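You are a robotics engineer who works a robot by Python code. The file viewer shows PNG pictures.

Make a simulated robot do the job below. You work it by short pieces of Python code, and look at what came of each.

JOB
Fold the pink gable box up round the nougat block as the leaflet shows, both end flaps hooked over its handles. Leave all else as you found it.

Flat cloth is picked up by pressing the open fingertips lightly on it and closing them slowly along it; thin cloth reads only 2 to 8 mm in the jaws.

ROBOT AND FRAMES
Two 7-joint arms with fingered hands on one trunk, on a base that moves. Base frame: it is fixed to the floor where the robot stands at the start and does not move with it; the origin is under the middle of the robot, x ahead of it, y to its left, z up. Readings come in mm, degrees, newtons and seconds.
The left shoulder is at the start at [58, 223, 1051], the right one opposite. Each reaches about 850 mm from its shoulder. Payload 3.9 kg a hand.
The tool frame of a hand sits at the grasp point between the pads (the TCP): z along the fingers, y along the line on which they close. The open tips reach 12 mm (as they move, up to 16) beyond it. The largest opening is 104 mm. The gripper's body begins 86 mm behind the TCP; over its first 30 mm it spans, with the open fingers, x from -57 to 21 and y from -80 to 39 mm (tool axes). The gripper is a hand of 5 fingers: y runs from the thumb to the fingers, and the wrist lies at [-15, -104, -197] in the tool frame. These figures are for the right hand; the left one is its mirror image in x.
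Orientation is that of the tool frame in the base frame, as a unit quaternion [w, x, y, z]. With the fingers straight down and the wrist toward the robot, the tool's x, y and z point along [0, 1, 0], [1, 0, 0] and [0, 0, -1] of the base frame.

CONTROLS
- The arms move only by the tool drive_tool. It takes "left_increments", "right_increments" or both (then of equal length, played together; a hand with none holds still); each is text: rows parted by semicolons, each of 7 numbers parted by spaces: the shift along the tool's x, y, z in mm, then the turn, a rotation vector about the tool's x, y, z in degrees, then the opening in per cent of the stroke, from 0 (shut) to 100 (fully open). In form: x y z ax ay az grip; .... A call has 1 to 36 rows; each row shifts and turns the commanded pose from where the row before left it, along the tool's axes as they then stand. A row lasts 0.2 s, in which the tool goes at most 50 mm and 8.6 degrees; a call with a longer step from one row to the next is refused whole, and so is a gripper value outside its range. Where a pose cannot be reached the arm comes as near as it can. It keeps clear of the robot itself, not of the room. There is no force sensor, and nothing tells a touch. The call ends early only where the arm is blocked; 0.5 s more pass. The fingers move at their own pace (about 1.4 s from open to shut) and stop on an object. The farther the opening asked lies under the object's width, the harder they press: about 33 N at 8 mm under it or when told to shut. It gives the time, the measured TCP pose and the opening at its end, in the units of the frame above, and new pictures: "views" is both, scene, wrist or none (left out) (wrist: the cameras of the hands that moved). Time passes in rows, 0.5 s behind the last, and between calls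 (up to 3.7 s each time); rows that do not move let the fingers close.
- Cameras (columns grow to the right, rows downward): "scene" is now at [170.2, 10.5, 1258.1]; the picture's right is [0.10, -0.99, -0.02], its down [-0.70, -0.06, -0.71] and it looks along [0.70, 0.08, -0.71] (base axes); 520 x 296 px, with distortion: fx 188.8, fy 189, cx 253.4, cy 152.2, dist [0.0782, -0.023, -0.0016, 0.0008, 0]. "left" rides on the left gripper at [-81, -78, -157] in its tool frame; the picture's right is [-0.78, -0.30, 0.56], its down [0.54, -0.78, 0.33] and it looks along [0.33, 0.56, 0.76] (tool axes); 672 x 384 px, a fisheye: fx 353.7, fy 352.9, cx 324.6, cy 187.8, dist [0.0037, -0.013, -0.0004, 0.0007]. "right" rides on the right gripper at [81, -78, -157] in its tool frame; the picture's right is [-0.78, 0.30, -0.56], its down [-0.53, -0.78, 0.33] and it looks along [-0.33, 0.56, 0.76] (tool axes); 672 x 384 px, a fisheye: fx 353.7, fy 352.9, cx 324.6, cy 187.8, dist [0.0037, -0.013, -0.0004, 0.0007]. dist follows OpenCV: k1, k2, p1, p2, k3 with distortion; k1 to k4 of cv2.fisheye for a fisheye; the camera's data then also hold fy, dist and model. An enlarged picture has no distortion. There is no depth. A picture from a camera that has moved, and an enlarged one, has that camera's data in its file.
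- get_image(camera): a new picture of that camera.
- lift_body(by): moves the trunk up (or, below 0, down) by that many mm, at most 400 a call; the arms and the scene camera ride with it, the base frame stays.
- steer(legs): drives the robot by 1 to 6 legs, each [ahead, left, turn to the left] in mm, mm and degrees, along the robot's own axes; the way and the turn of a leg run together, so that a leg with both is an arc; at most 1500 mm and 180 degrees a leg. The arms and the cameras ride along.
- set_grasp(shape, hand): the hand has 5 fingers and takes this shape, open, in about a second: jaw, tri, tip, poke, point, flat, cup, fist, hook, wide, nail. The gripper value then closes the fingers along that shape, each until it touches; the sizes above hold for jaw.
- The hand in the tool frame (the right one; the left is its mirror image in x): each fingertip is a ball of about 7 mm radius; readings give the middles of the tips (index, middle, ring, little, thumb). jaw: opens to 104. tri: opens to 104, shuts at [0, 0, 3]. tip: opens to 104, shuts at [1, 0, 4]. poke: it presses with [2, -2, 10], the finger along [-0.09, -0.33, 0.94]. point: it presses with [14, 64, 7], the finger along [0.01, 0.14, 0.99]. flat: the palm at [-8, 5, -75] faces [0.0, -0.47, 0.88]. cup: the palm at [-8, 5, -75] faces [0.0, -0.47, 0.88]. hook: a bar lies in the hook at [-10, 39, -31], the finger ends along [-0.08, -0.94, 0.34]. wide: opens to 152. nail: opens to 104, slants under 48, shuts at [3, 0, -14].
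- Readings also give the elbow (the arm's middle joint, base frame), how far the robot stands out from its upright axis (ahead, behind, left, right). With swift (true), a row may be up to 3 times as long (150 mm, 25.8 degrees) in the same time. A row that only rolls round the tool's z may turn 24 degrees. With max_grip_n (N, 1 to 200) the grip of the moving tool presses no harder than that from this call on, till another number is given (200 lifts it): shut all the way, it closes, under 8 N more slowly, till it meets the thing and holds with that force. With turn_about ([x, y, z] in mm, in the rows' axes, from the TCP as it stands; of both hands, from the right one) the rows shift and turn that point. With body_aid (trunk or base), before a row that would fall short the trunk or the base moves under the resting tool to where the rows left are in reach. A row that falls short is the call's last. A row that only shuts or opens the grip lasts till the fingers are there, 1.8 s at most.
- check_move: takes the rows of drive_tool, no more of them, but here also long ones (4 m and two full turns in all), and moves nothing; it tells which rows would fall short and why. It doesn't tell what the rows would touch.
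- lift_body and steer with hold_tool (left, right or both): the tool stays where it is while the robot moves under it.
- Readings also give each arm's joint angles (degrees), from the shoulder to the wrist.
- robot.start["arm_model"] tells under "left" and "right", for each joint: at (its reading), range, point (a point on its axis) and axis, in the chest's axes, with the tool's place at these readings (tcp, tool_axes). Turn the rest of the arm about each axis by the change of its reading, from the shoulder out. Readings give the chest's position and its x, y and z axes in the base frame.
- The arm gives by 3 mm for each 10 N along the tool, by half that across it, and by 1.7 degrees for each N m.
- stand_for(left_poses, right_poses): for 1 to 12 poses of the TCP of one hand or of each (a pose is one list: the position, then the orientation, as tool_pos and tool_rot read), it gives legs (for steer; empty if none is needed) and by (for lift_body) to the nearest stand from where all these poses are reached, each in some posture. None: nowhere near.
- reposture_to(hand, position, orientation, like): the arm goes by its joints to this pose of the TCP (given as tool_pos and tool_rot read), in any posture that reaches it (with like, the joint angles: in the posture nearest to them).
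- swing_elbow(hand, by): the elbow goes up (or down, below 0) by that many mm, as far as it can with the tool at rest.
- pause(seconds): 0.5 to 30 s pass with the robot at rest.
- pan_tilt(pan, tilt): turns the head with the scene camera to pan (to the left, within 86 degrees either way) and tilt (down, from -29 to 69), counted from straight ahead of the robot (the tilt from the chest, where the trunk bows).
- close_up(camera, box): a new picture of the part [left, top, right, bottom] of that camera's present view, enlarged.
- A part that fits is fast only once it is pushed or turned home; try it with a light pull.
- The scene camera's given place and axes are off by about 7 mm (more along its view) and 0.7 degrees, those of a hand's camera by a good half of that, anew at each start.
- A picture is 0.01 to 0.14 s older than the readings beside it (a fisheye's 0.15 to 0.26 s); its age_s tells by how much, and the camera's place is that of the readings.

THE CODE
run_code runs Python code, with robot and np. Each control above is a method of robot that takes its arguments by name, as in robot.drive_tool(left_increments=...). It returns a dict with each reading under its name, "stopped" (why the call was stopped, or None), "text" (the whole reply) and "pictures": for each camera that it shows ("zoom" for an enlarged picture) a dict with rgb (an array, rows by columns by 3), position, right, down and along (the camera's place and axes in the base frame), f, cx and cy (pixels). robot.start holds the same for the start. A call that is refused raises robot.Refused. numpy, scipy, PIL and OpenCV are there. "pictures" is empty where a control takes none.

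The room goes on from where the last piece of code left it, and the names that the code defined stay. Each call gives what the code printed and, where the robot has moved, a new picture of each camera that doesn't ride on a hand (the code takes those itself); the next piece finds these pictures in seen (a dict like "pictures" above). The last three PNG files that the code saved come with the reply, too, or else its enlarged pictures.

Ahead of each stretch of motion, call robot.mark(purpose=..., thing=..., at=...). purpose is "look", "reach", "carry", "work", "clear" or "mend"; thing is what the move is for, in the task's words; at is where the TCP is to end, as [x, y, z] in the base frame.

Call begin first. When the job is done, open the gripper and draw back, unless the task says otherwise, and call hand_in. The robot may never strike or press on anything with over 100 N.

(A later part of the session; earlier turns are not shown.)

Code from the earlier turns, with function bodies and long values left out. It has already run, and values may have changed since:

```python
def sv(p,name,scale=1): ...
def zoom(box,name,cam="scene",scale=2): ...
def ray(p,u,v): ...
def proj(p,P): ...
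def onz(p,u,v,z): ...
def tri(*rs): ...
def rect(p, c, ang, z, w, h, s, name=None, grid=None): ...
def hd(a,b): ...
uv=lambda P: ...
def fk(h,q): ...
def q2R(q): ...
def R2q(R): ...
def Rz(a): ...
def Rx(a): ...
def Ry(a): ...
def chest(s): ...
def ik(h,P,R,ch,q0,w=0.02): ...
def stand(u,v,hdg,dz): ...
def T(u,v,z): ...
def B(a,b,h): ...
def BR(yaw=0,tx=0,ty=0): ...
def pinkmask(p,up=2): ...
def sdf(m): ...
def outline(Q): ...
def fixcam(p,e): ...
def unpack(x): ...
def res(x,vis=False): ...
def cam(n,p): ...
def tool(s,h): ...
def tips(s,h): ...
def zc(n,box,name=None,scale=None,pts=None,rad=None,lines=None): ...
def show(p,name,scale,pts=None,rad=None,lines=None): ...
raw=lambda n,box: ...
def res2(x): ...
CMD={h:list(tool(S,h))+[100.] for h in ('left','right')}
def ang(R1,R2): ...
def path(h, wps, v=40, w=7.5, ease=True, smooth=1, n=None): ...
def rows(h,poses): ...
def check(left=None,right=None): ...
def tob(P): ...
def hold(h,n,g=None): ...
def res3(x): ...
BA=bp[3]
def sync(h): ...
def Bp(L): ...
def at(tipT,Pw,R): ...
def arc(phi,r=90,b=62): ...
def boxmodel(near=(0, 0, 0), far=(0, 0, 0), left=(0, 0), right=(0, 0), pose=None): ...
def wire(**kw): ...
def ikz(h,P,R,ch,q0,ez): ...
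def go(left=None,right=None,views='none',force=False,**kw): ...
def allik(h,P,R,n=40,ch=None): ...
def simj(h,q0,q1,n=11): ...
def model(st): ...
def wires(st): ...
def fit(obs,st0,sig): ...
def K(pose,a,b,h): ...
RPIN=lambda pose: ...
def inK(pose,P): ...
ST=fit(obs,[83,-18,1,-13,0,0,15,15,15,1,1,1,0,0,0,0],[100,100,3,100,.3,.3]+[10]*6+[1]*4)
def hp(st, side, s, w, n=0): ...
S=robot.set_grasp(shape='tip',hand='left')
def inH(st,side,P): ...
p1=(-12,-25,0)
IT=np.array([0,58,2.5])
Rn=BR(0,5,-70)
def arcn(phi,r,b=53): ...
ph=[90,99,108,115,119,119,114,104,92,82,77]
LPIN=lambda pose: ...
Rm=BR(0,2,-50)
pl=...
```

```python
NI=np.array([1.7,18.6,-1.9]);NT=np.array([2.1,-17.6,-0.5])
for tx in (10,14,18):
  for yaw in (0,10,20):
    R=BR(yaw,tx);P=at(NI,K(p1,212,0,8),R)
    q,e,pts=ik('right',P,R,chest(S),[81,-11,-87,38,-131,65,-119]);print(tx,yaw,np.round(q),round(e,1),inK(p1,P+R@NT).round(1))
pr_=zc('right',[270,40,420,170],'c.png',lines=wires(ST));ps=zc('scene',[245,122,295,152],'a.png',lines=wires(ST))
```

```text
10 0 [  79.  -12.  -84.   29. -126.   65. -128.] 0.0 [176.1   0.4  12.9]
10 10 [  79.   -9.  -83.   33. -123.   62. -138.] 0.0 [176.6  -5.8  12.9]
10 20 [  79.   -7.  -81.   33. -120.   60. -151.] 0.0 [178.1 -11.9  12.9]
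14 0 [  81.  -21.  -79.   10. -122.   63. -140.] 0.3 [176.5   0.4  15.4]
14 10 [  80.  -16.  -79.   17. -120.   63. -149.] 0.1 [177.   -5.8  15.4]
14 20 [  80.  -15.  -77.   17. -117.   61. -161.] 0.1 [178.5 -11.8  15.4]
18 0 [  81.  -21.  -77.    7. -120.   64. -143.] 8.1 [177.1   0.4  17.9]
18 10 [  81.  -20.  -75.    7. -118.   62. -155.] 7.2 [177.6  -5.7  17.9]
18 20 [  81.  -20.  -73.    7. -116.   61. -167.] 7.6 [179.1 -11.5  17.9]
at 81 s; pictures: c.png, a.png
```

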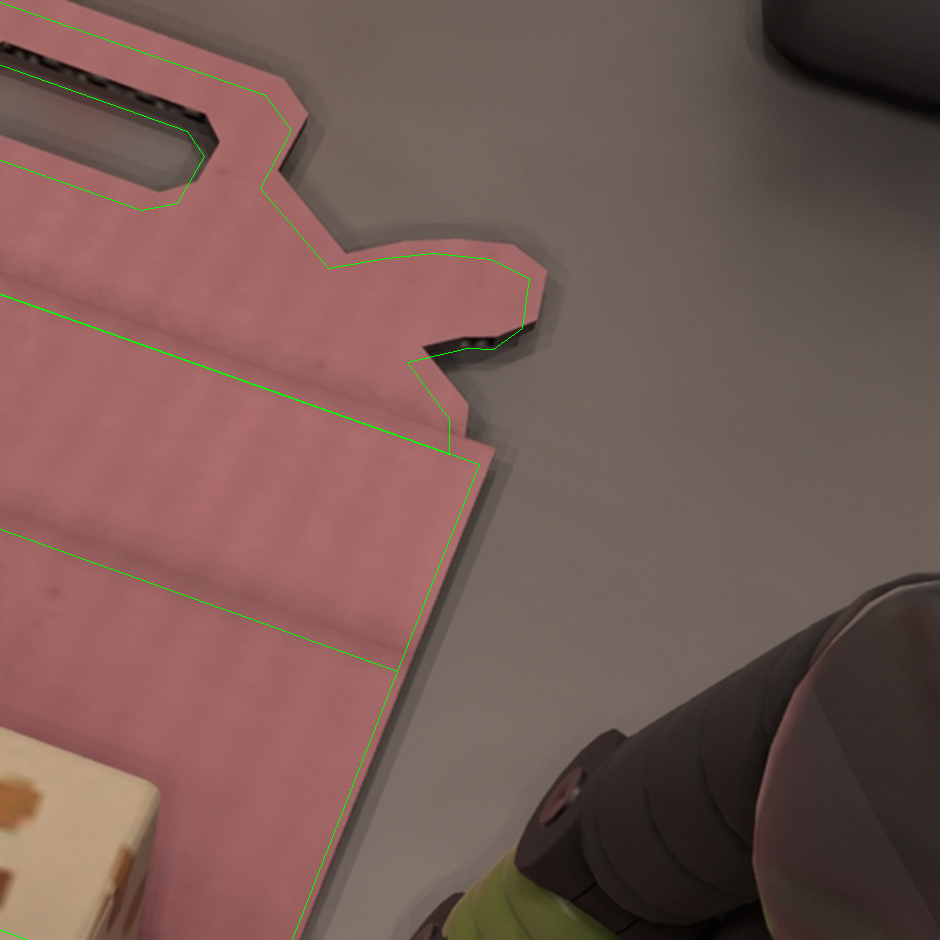

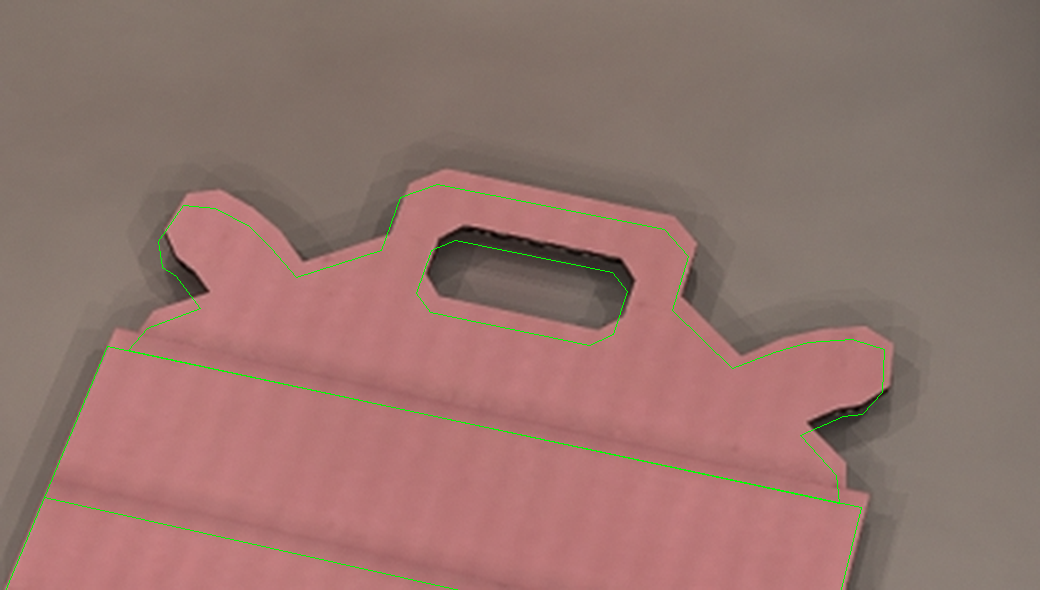

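```python
sync('left');sync('right')
RF=BR(8,12)
pl=[(K(p1,-1,94,h),LPIN(p1),43) for h in (15,11.5,9.5)]
pr=path('right',[(K(p1,5,-100,50),RPIN(p1),50),(K(p1,100,-70,75),BR(4,6,14),80),(K(p1,172,0,52),RF,100)],v=38)
for p,R,g in pr: print(inK(p1,p).round(),inK(p1,p+R@np.array([81,-78,-157])).round())
robot.mark(purpose="reach",thing="far side wall of the pink gable box",at=K(p1,190,0,10).round().tolist())
go(pl,pr)
S=robot.set_grasp(shape='nail',hand='right');sync('right')
pr=path('right',[(K(p1,186,-3,27),RF,70)],n=3,ease=False)+[(K(p1,186,-3,27),RF,70)]
go(right=pr,views='wrist');T_=tips(S,'right');print(S['right_fingertips'],inK(p1,T_).round(1))
ST[6:9]=78;ST[9:12]=2
pr_=zc('right',[240,150,420,340],'c.png',pts=T_[[0,4]],rad=7,lines=wires(ST));ps=zc('scene',[245,112,295,152],'a.png',pts=T_[[0,4]],rad=7,lines=wires(ST));pl_=zc('left',[290,60,450,200],'b.png',pts=T_[[0,4]],rad=7,lines=wires(ST))
```

```text
[  7. -95.  35.] [-74. -87. 210.]
[ 27. -92.  52.] [-51. -79. 228.]
[ 57. -83.  64.] [-14. -60. 242.]
[ 89. -70.  70.] [ 25. -37. 249.]
[118. -51.  68.] [ 58.  -5. 246.]
[142. -29.  61.] [ 85.  31. 236.]
[161. -11.  56.] [105.  58. 227.]
[172.   0.  52.] [117.  74. 222.]
left t 83.7 rows 8 box [-11.5  70.7  15.2] err [1.5 1.7 5.7] rot [ 0.3  0.1 -0.3] open 44.5 q [ 17  39 -20 117  43 -67  39] elbow v [338. 419.] 910
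right t 83.7 rows 8 box [161.  -25.2  46.9] err [ 1.  -0.2 -5.1] rot [-0.5 -0.1  0.2] open 95.9 q [  85   -5  -90   45 -116   68 -129] elbow v [ 577. -181.] 1112
right t 86.2 rows 4 box [174.  -29.3  27.2] err [-0.  -1.3  0.2] rot [-0.5 -0.1  0.2] open 71.8 q [  83   -7  -90   38 -116   65 -132] elbow v [ 573. -169.] 1104
[[0.6, 33.8, 4.1], [-9.0, -3.7, -47.4], [-24.7, -6.8, -56.7], [-36.5, -8.7, -62.1], [0.0, -37.8, 4.0]] [[217.9   0.6  16.4]
 [192.9 -12.3  74.4]
 [193.9 -28.   84.2]
 [194.7 -39.8  89.9]
 [148.5  -9.5  30.8]]
at 86 s; pictures: scene, c.png, a.png, b.png
```

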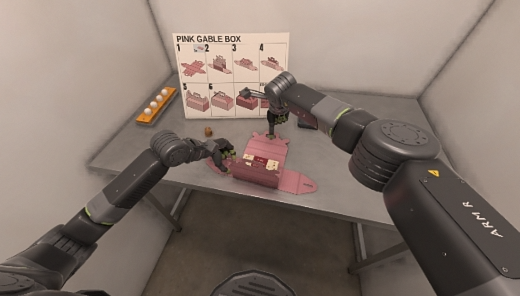

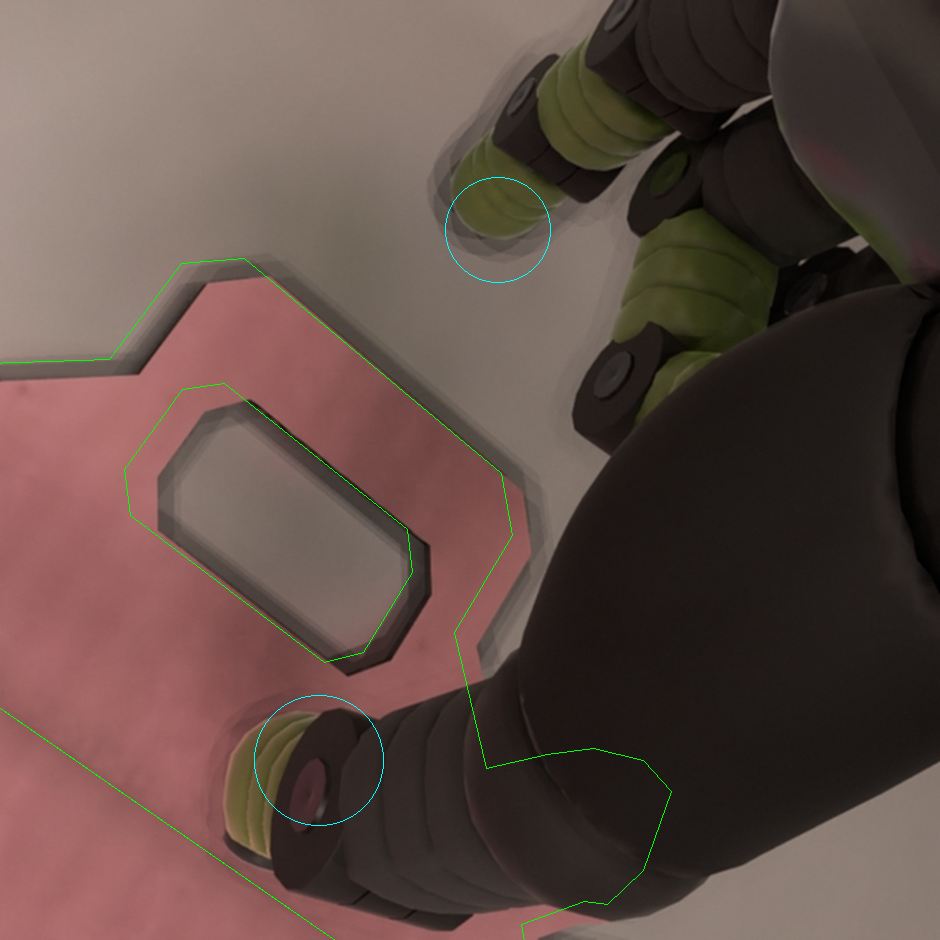

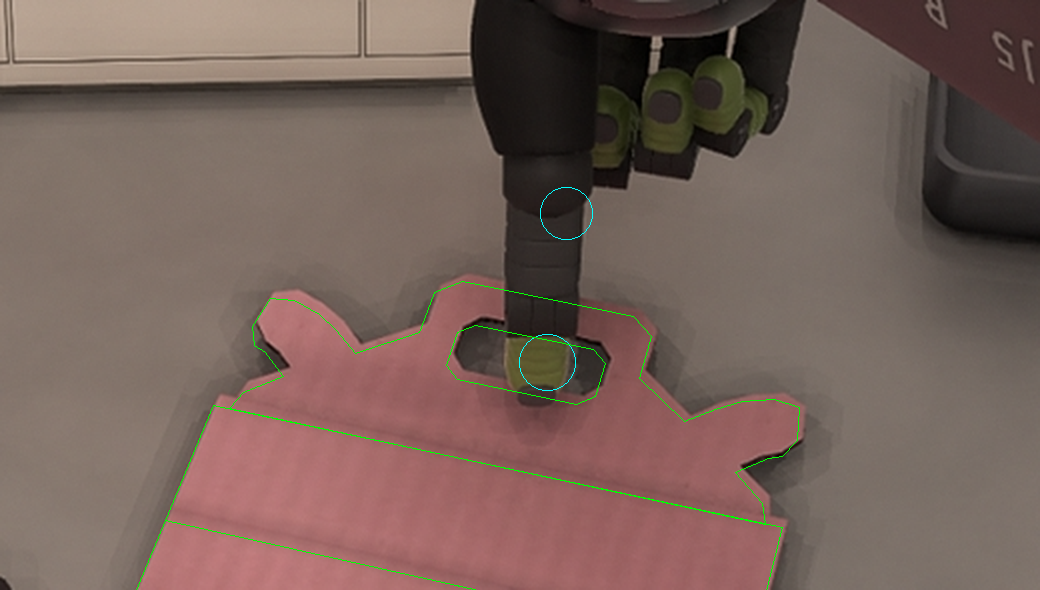

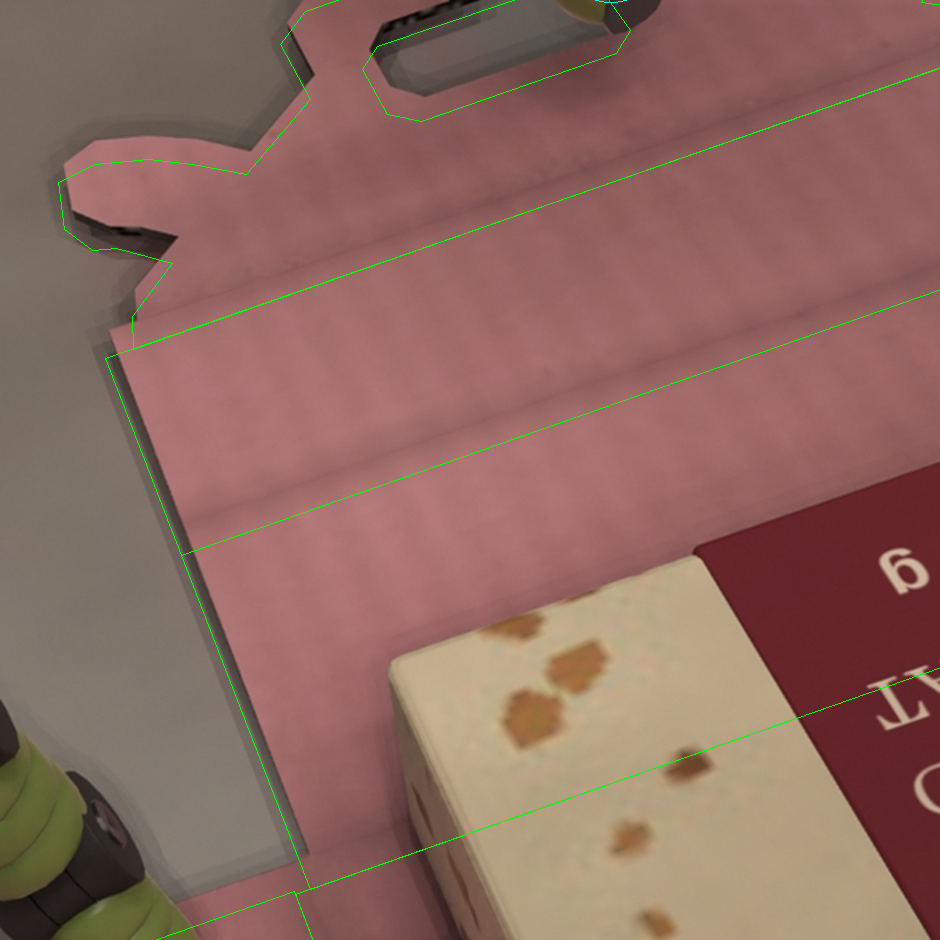

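```python
sync('right');RF=BR(8,13)
pr=[(at(NI,K(p1,a,-3,h),RF),RF,61.7) for a,h in ((210,28),(212,21),(212,14),(212,10.5),(212,9))]
go(right=pr,views='wrist');T_=tips(S,'right');print(S['right_fingertips'],inK(p1,T_).round(1))
pr_=zc('right',[240,160,400,320],'c.png',pts=T_[[0,4]],rad=7,lines=wires(ST));ps=zc('scene',[245,112,295,152],'a.png',pts=T_[[0,4]],rad=7,lines=wires(ST));pl_=zc('left',[300,20,400,110],'b.png',pts=T_[[0,4]],rad=7,lines=wires(ST))
```

```text
right t 87.8 rows 5 box [181.2 -31.9  13.6] err [-0.6  0.4  2.2] rot [-0.1  0.2 -0.3] open 62.9 q [  82  -11  -89   27 -113   63 -140] elbow v [ 569. -148.] 1094
[[0.2, 36.5, -2.7], [-9.3, -4.8, -46.9], [-24.6, -7.3, -56.3], [-36.1, -7.9, -61.8], [-0.9, -40.1, -1.5]] [[229.   -1.5   8. ]
 [200.4 -15.5  60.3]
 [202.2 -30.7  69.9]
 [204.5 -42.   75.4]
 [155.  -13.4  24. ]]
at 88 s; pictures: scene, c.png, a.png, b.png
```

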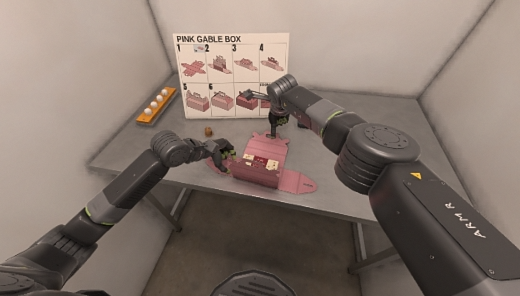

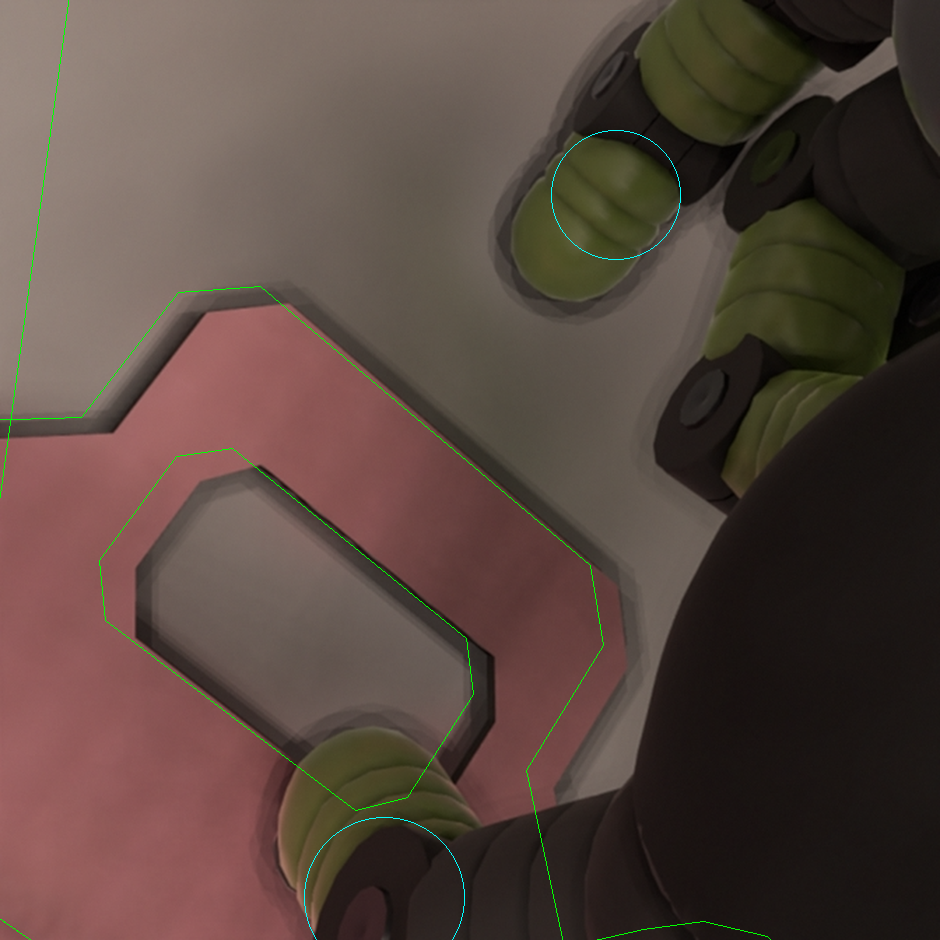

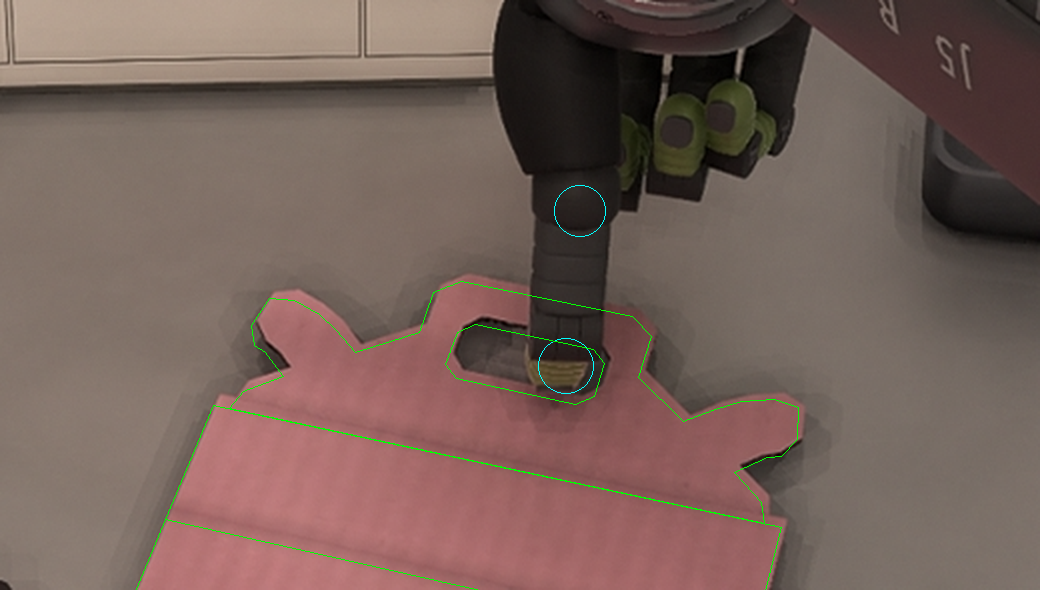

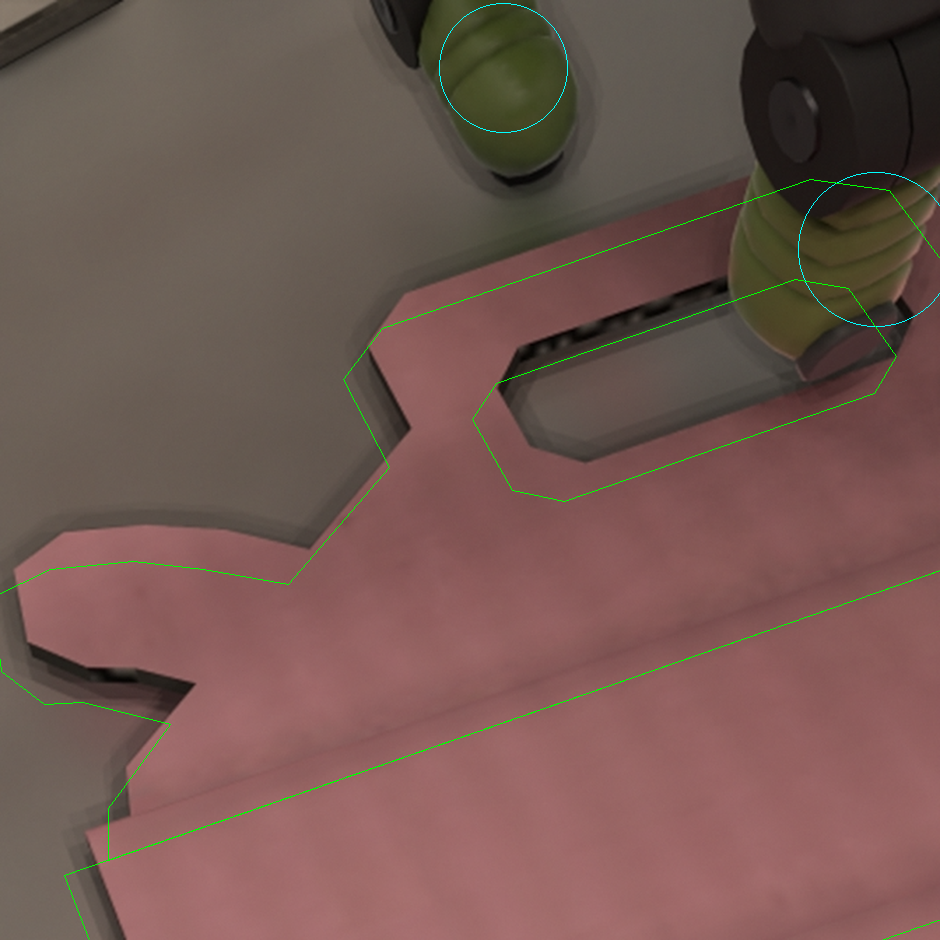

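```python
def T2(*a):
    X,e=tri(*[ray(p,(q[0]+.5)/sc-.5,(q[1]+.5)/sc-.5) for p,sc,q in a]);return inK(p1,X).round(1),np.round(e,1)
print('ball',T2((pr_,1.4,(577,237)),(pl_,1.4,(515,113))))
print('thumb ball',T2((pr_,1.4,(357,805)),(pl_,1.4,(805,285))))
print('corner side',T2((pr_,1.4,(205,312)),(pl_,1.4,(368,348))),T2((pr_,1.4,(205,312)),(ps,2,(437,286))))
print('corner top',T2((pr_,1.4,(287,303)),(pl_,1.4,(404,293))),T2((pr_,1.4,(287,303)),(ps,2,(468,274))))
print('corner R',T2((pr_,1.4,(627,668)),(ps,2,(657,330))))
print('roof corner L',T2((pl_,1.4,(87,831)),(ps,2,(221,394))))
print('neck',T2((pr_,1.4,(112,431)),(pl_,1.4,(411,428))))
zl=zc('left',[322,20,372,65],'b.png')
```

```text
ball (array([222.8,  -0.8,   6.4]), array([0.3, 0.3]))
thumb ball (array([160.4,  -8.7,  19. ]), array([0.1, 0.1]))
corner side (array([189.8,  26.9,   7.6]), array([0.2, 0.2])) (array([188.9,  28. ,   9.2]), array([0.7, 0.7]))
corner top (array([195.5,  21.1,   8.3]), array([0.2, 0.2])) (array([195.1,  21.6,   9.3]), array([0.1, 0.1]))
corner R (array([189. , -31.1,   9. ]), array([0., 0.]))
roof corner L (array([134.1,  71.8,   8.8]), array([0.4, 0.4]))
neck (array([175.3,  27.1,   7.5]), array([0.2, 0.2]))
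at 88 s; pictures: b.png
```

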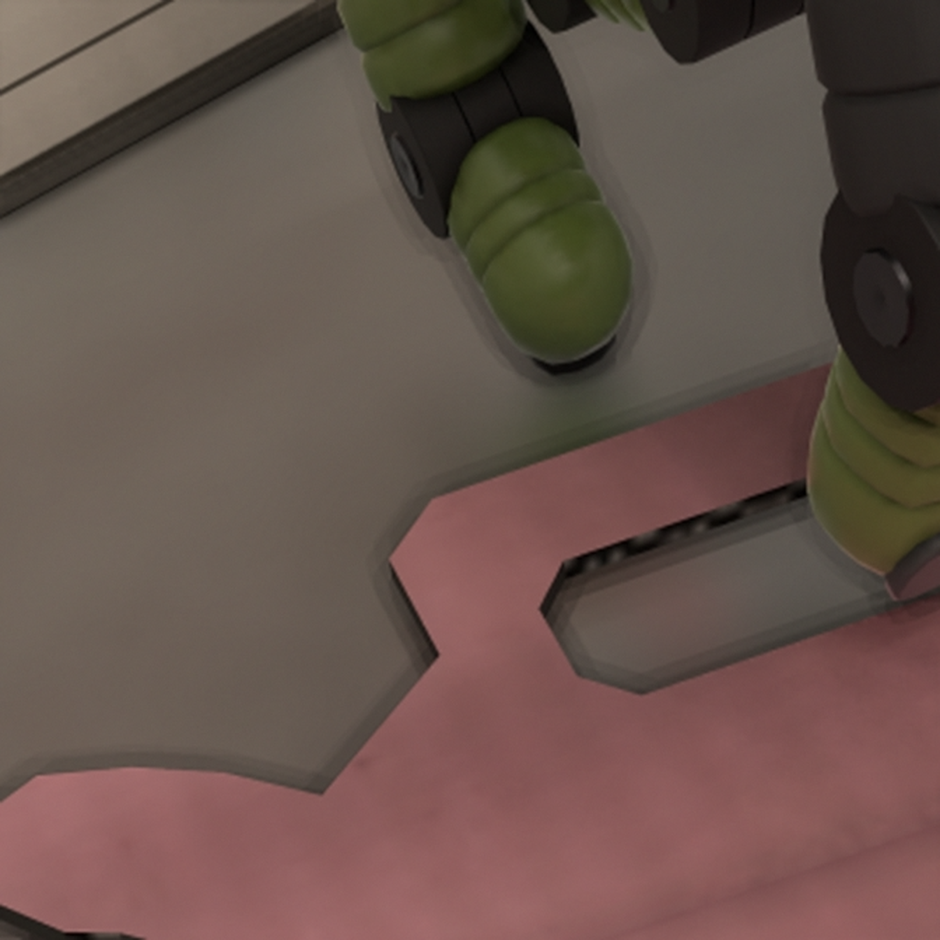

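```python
sync('right');P_,R_=CMD['right'][:2]
BALL=R_.T@(K(p1,222.8,-0.8,6.4)-P_);CT=R_.T@(K(p1,222.8-6.5,-0.8,6.4)-P_);print(BALL,CT)
def arcf(phi,r,b=-2): return K(p1,40.3+r*np.cos(np.radians(phi)),b,r*np.sin(np.radians(phi)))
def Rt(dt): return R_@Rx(dt)
pr=[(at(CT,K(p1,a,-1.5,6.2),R_),R_,61.7) for a in (209,201,196.5,194.2)]
pr+=[(at(CT,arcf(f,155.1-d),Rt(t)),Rt(t),61.7) for f,d,t in ((3.5,1.5,0),(6,1.8,1),(9.5,2.1,2.5),(13,2.5,4),(16,2.8,5))]
robot.mark(purpose="work",thing="far side wall of the pink gable box",at=pr[-1][0].round().tolist())
go(right=pr,views='wrist')
ST[9:12]=17
pr_=zc('right',[200,150,400,350],'c.png',lines=wires(ST));ps=zc('scene',[215,100,315,180],'a.png',lines=wires(ST));pl_=zc('left',[290,0,450,140],'b.png',lines=wires(ST))
```

```text
[ 1.77 30.97  0.23] [ 2.71 24.7   1.67]
right t 90.1 rows 9 box [151.5 -30.3  48.5] err [-0.9  2.8 -2.7] rot [ 0.5  0.1 -0.1] open 64.6 q [  85   -7  -88   38 -110   72 -136] elbow v [ 575. -170.] 1112
at 90 s; pictures: scene, c.png, a.png, b.png
```

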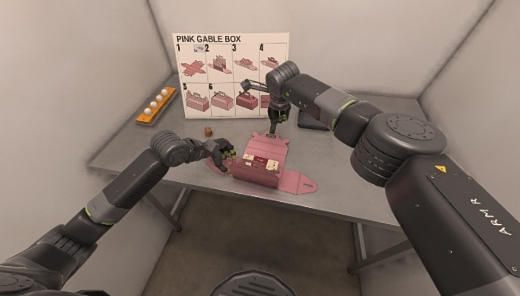

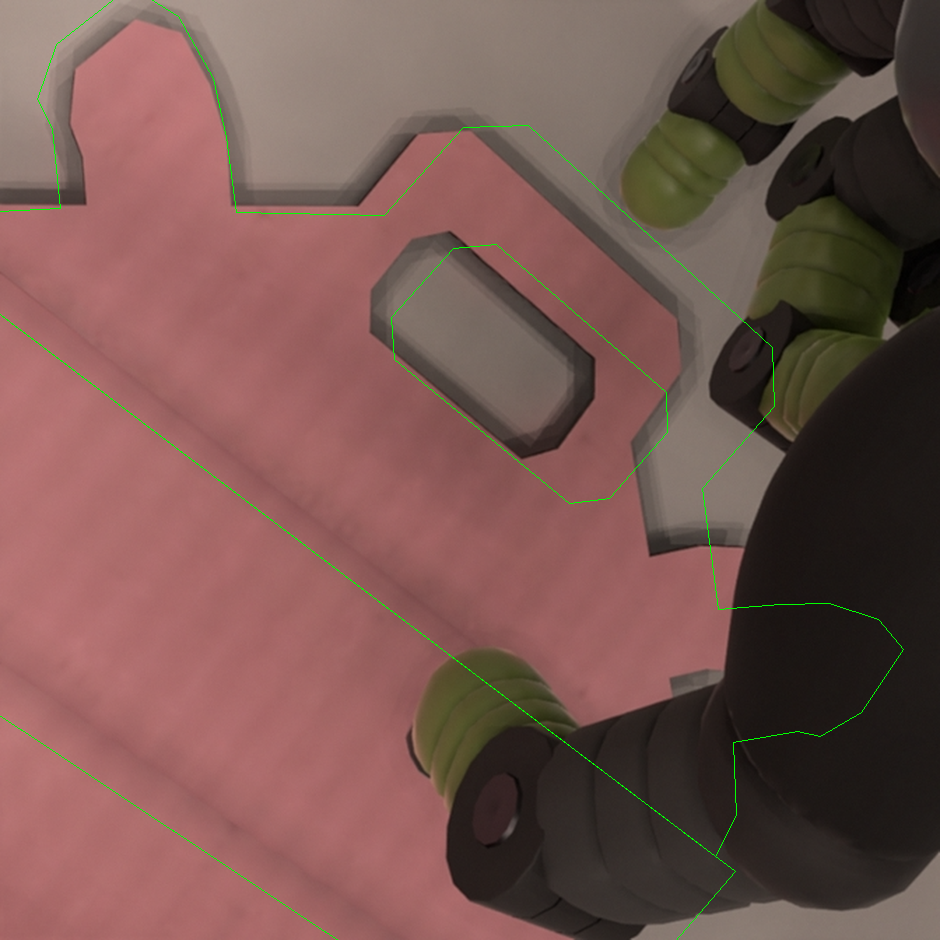

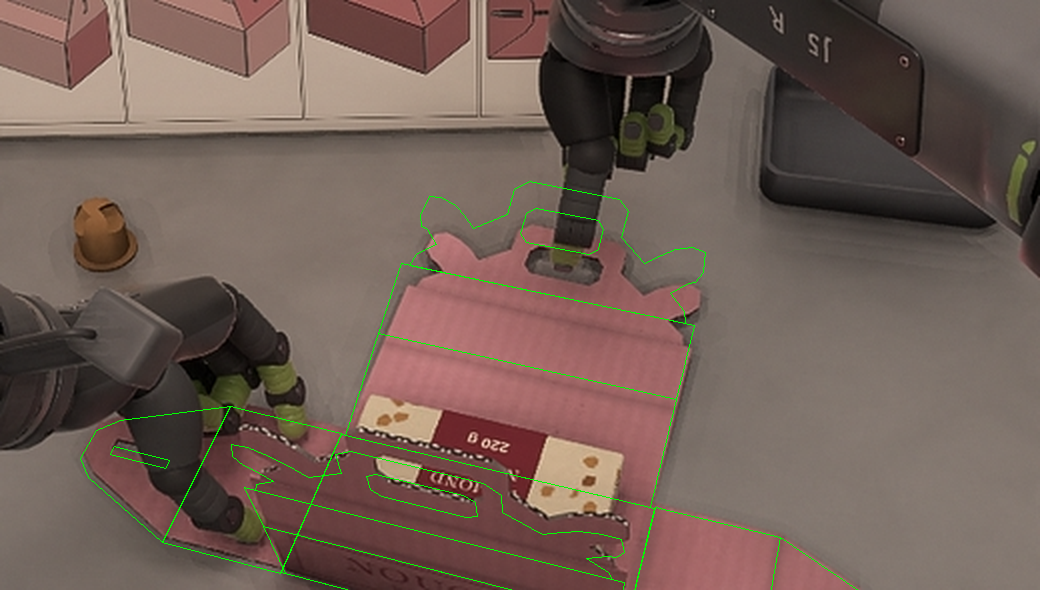

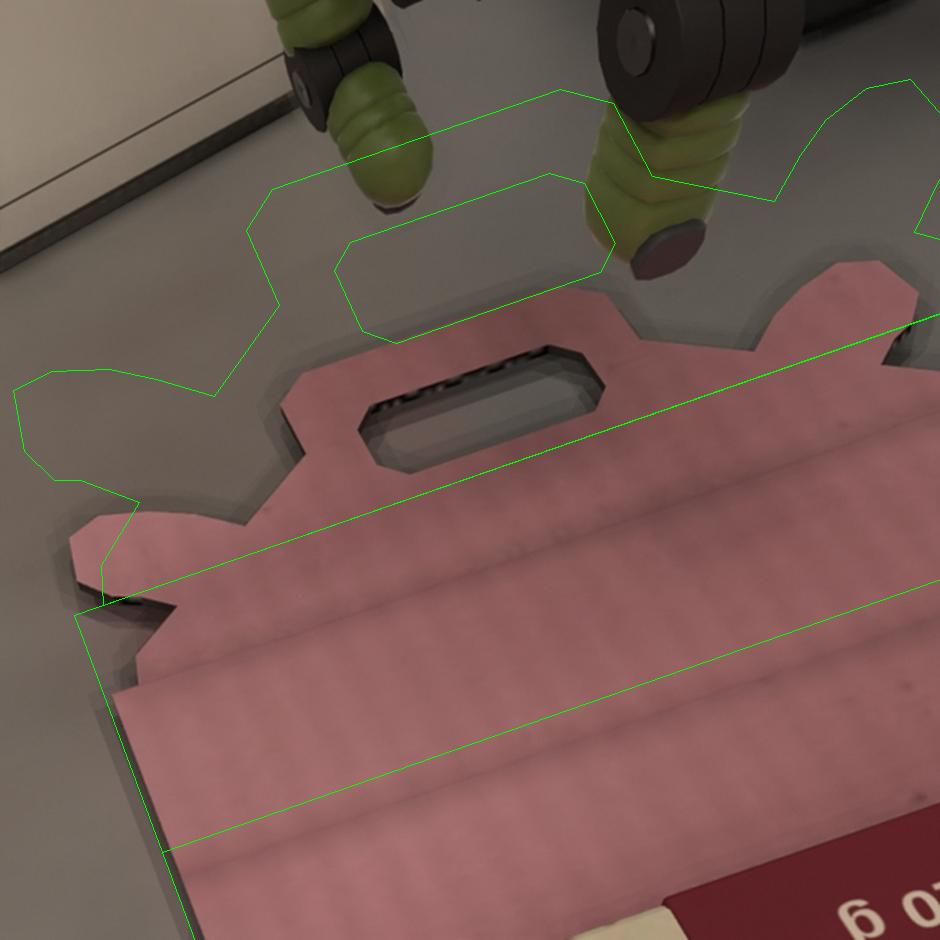

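```python
print('corner side',T2((pr_,1.4,(417,134)),(pl_,1.4,(281,406))))
print('corner top',T2((pr_,1.4,(473,130)),(pl_,1.4,(303,373))))
print('corner top R',T2((pr_,1.4,(677,316)),(pl_,1.4,(565,287))),T2((pr_,1.4,(681,372)),(pl_,1.4,(607,293))))
print('neck',T2((pr_,1.4,(358,205)),(pl_,1.4,(306,454))))
print('roof corner L',T2((pl_,1.4,(112,694)),(ps,2,(408,286))))
print('ball',T2((pr_,1.4,(669,181)),(pl_,1.4,(392,163))), inK(p1,tool(S,'right')[0]+tool(S,'right')[1]@BALL))
ps=zc('scene',[205,110,325,205],'a.png',lines=wires(np.r_[ST[:9],3,3,3,0,0,0,0]))
```

```text
corner side (array([189.1,  27.4,   9. ]), array([0.3, 0.3]))
corner top (array([195.4,  21.2,   9.4]), array([0.4, 0.4]))
corner top R (array([195.3, -25.6,   8.3]), array([0.5, 0.5])) (array([188.4, -30.8,   9.5]), array([0., 0.]))
neck (array([175. ,  27.6,   8.6]), array([0.3, 0.3]))
roof corner L (array([134.5,  72.4,   8.7]), array([0.2, 0.2]))
ball (array([200.4,   0.6,  36.6]), array([0.4, 0.4])) [192.22   0.78  38.43]
at 90 s; pictures: a.png
```

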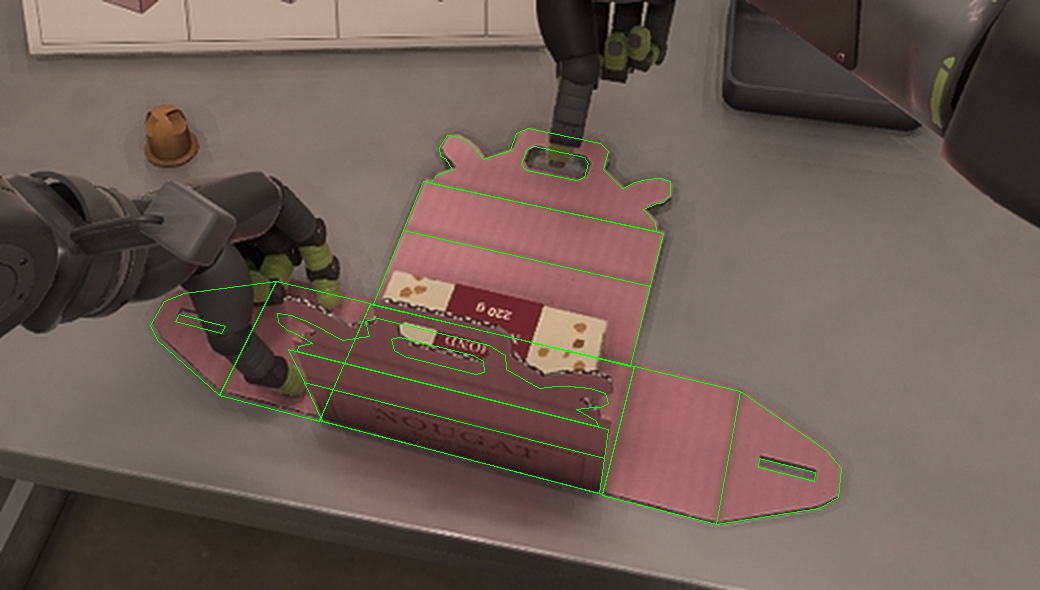

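```python
print(S['right_fingertips'],S['right_opening'])
P,R=tool(S,'right');print('ball in tool',R.T@(K(p1,200.4,0.6,36.6)-P))
print('thumb',T2((pr_,1.4,(485,716)),(pl_,1.4,(650,205))))
zl=zc('left',[310,0,390,70],'b.png',pts=tips(S,'right')[[0,4]],rad=7)
zr=zc('right',[300,160,380,230],'c.png',pts=tips(S,'right')[[0,4]],rad=7)
```

```text
[[-0.1, 39.1, -2.0], [-9.3, -4.8, -46.9], [-24.6, -7.3, -56.3], [-36.1, -7.9, -61.8], [0.4, -40.2, -3.1]] 64.6
ball in tool [ 0.41 39.2  -0.6 ]
thumb (array([128. , -10.2,  61. ]), array([0.1, 0.1]))
at 90 s; pictures: b.png, c.png
```

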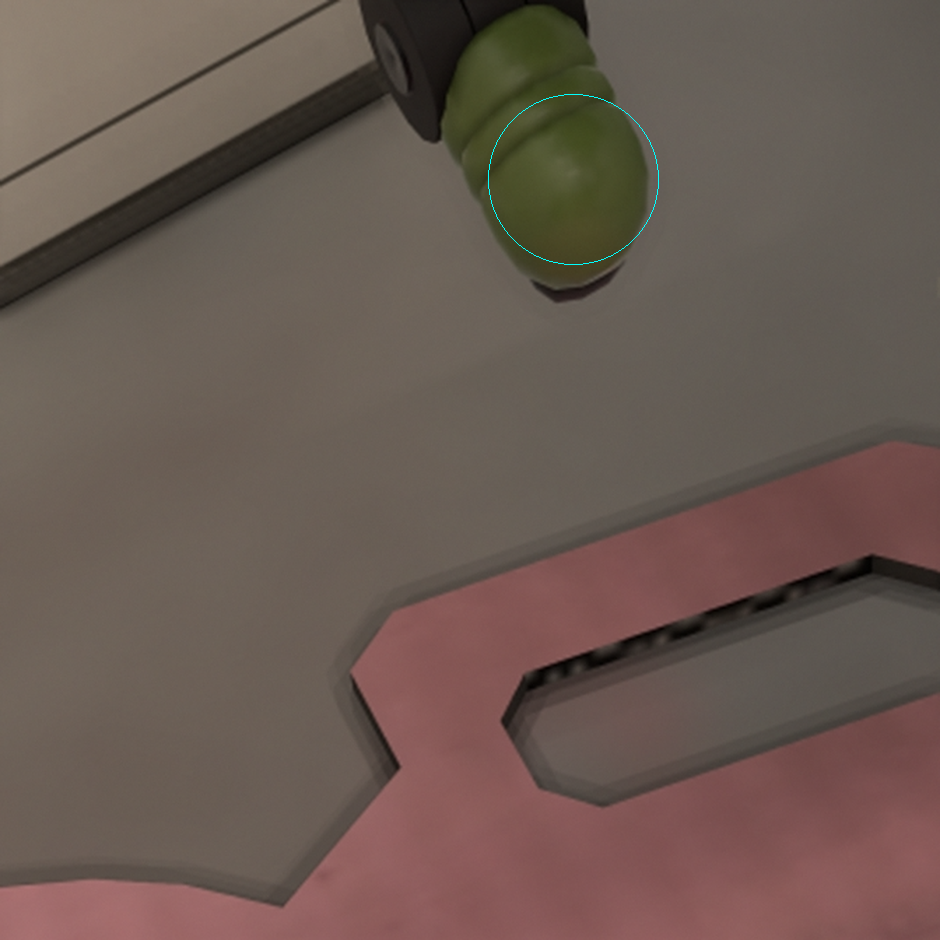

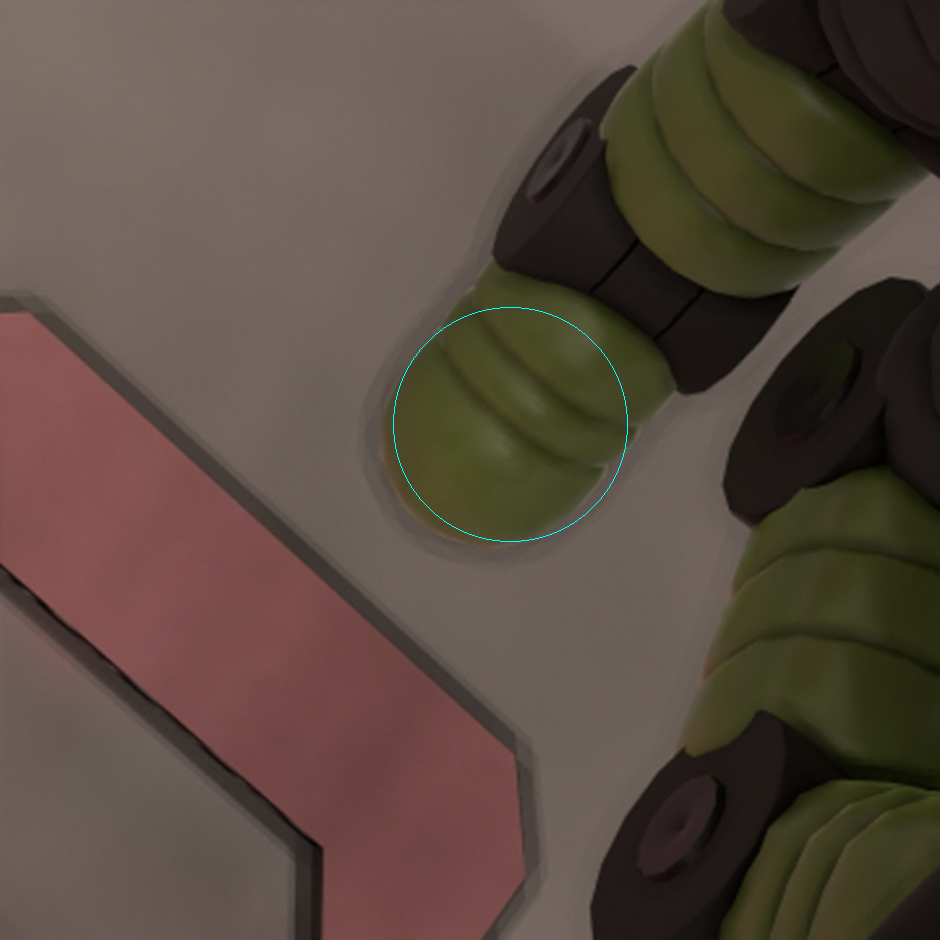

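```python
sync('right')
BALL=np.array([0.2,39.1,-1.0]);CT=BALL+R_.T@(Rz(BA)@[-6.7,0,0])
pr=[(at(CT,K(p1,a,-2,h),Rt(t)),Rt(t),61.7) for a,h,t in ((199,27,3.5),(202,15,1.5),(201.5,8,0),(198,6.5,0),(194.5,6.5,0),(193.3,6.8,0))]
pr+=[(at(CT,arcf(f,155.1-d),Rt(t)),Rt(t),61.7) for f,d,t in ((4,2.4,0),(6.5,2.7,1),(10,3,2.5),(13.5,3.3,4),(16,3.6,5))]
go(right=pr,views='wrist');print(S['right_fingertips'][0])
ST[9:12]=17
pr_=zc('right',[200,150,400,350],'c.png',lines=wires(ST));ps=zc('scene',[215,100,315,180],'a.png',lines=wires(ST));pl_=zc('left',[290,0,450,140],'b.png',lines=wires(ST))
```

```text
right t 92.8 rows 11 box [145.6 -34.7  52. ] err [ 2.1 -2.  -0.3] rot [-0.1 -0.   0.3] open 63.8 q [  86   -4  -89   44 -110   72 -133] elbow v [ 577. -186.] 1114
[-0.2, 38.6, -2.9]
at 93 s; pictures: scene, c.png, a.png, b.png
```

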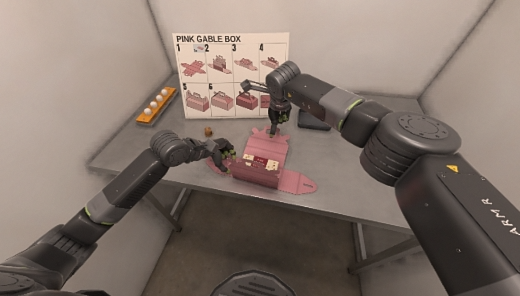

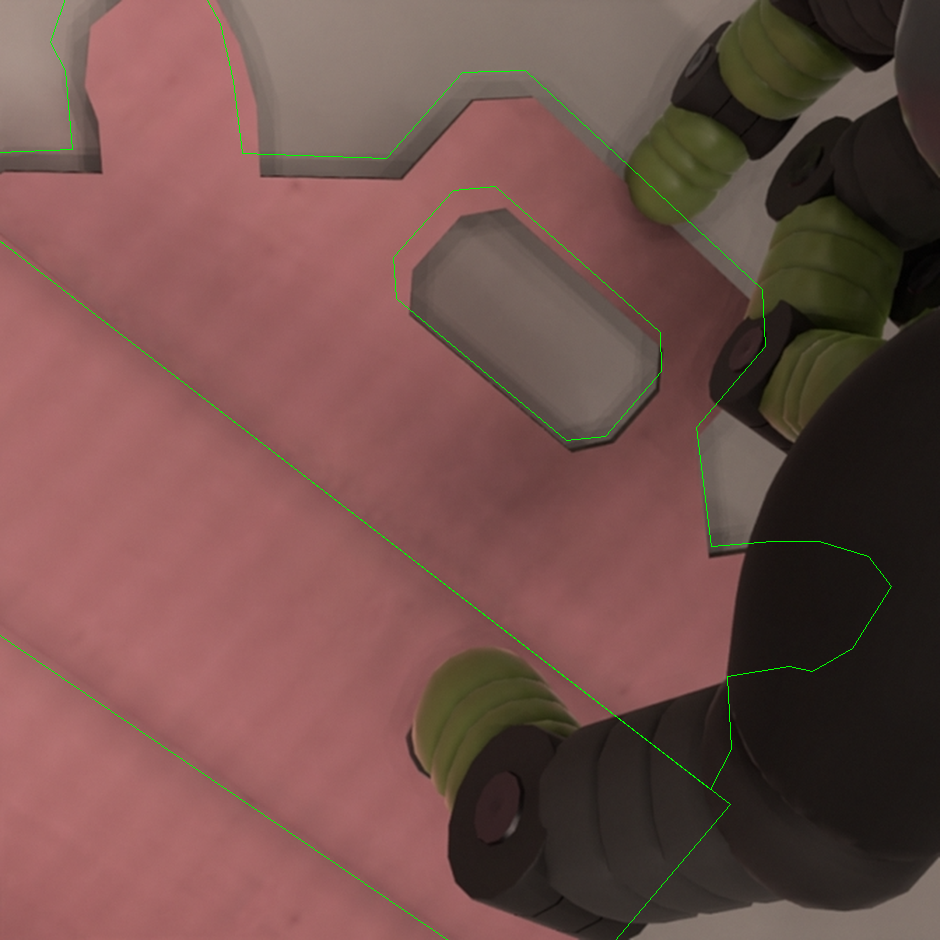

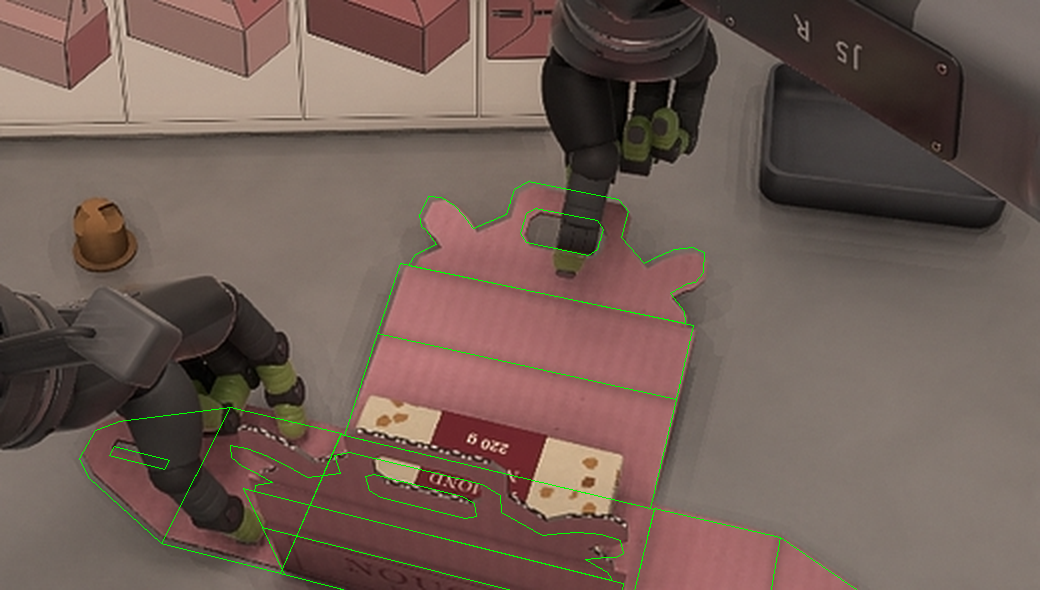

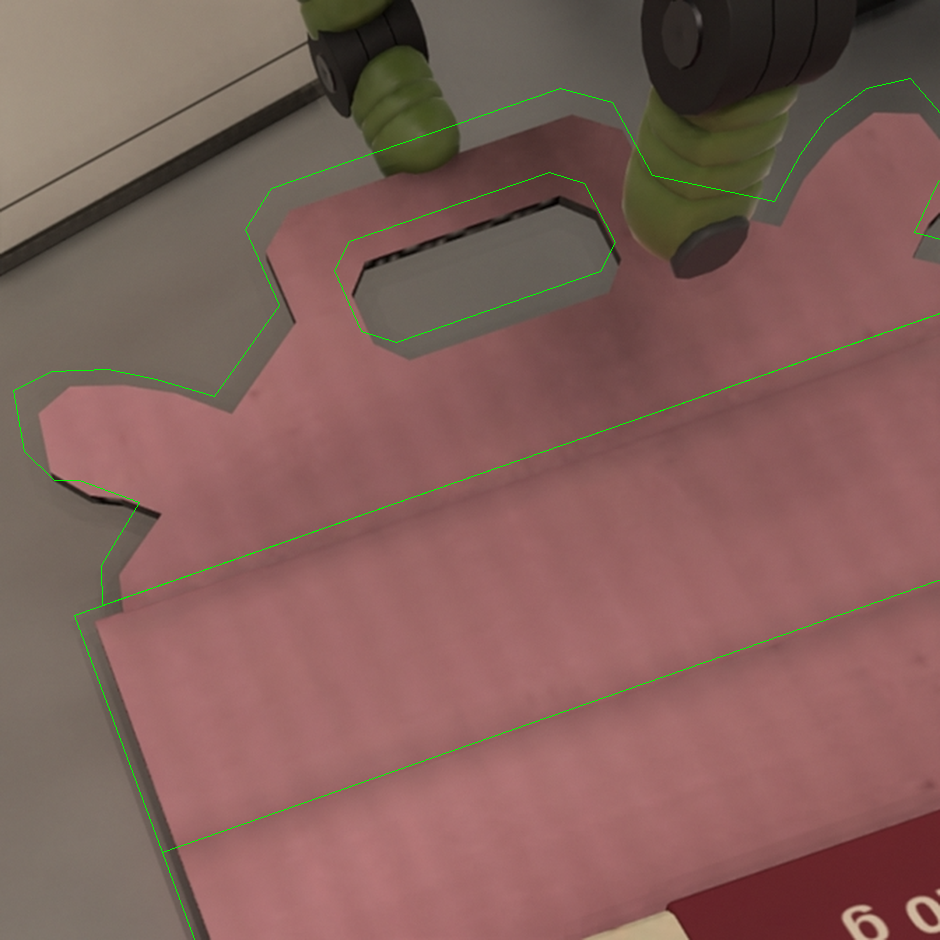

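```python
pr=[(at(CT,arcf(f,155.1-d),Rt(t)),Rt(t),61.7) for f,d,t in ((19,4,6),(24,4.7,7.5),(31,5.6,9.5),(39,6.8,11.5),(47,8,13),(54,9,14),(58,9.8,14))]
robot.mark(purpose="work",thing="far side wall of the pink gable box",at=pr[-1][0].round().tolist())
go(right=pr,views='wrist');print(S['right_fingertips'][0])
ST[9:12]=58;ST[6:9]=80
pr_=zc('right',[100,100,420,384],'c.png',lines=wires(ST));ps=zc('scene',[205,85,325,205],'a.png',lines=wires(ST));pl_=zc('left',[290,0,560,240],'b.png',lines=wires(ST))
```

```text
right t 94.8 rows 7 box [ 77.1 -33.7 137.7] err [ 0.2 -1.3 -0.8] rot [-0.1 -0.1  0.3] open 64.3 q [  93    0  -84   58 -101   89 -126] elbow v [ 584. -206.] 1158
[-0.2, 37.9, -2.6]
at 95 s; pictures: scene, c.png, a.png, b.png
```

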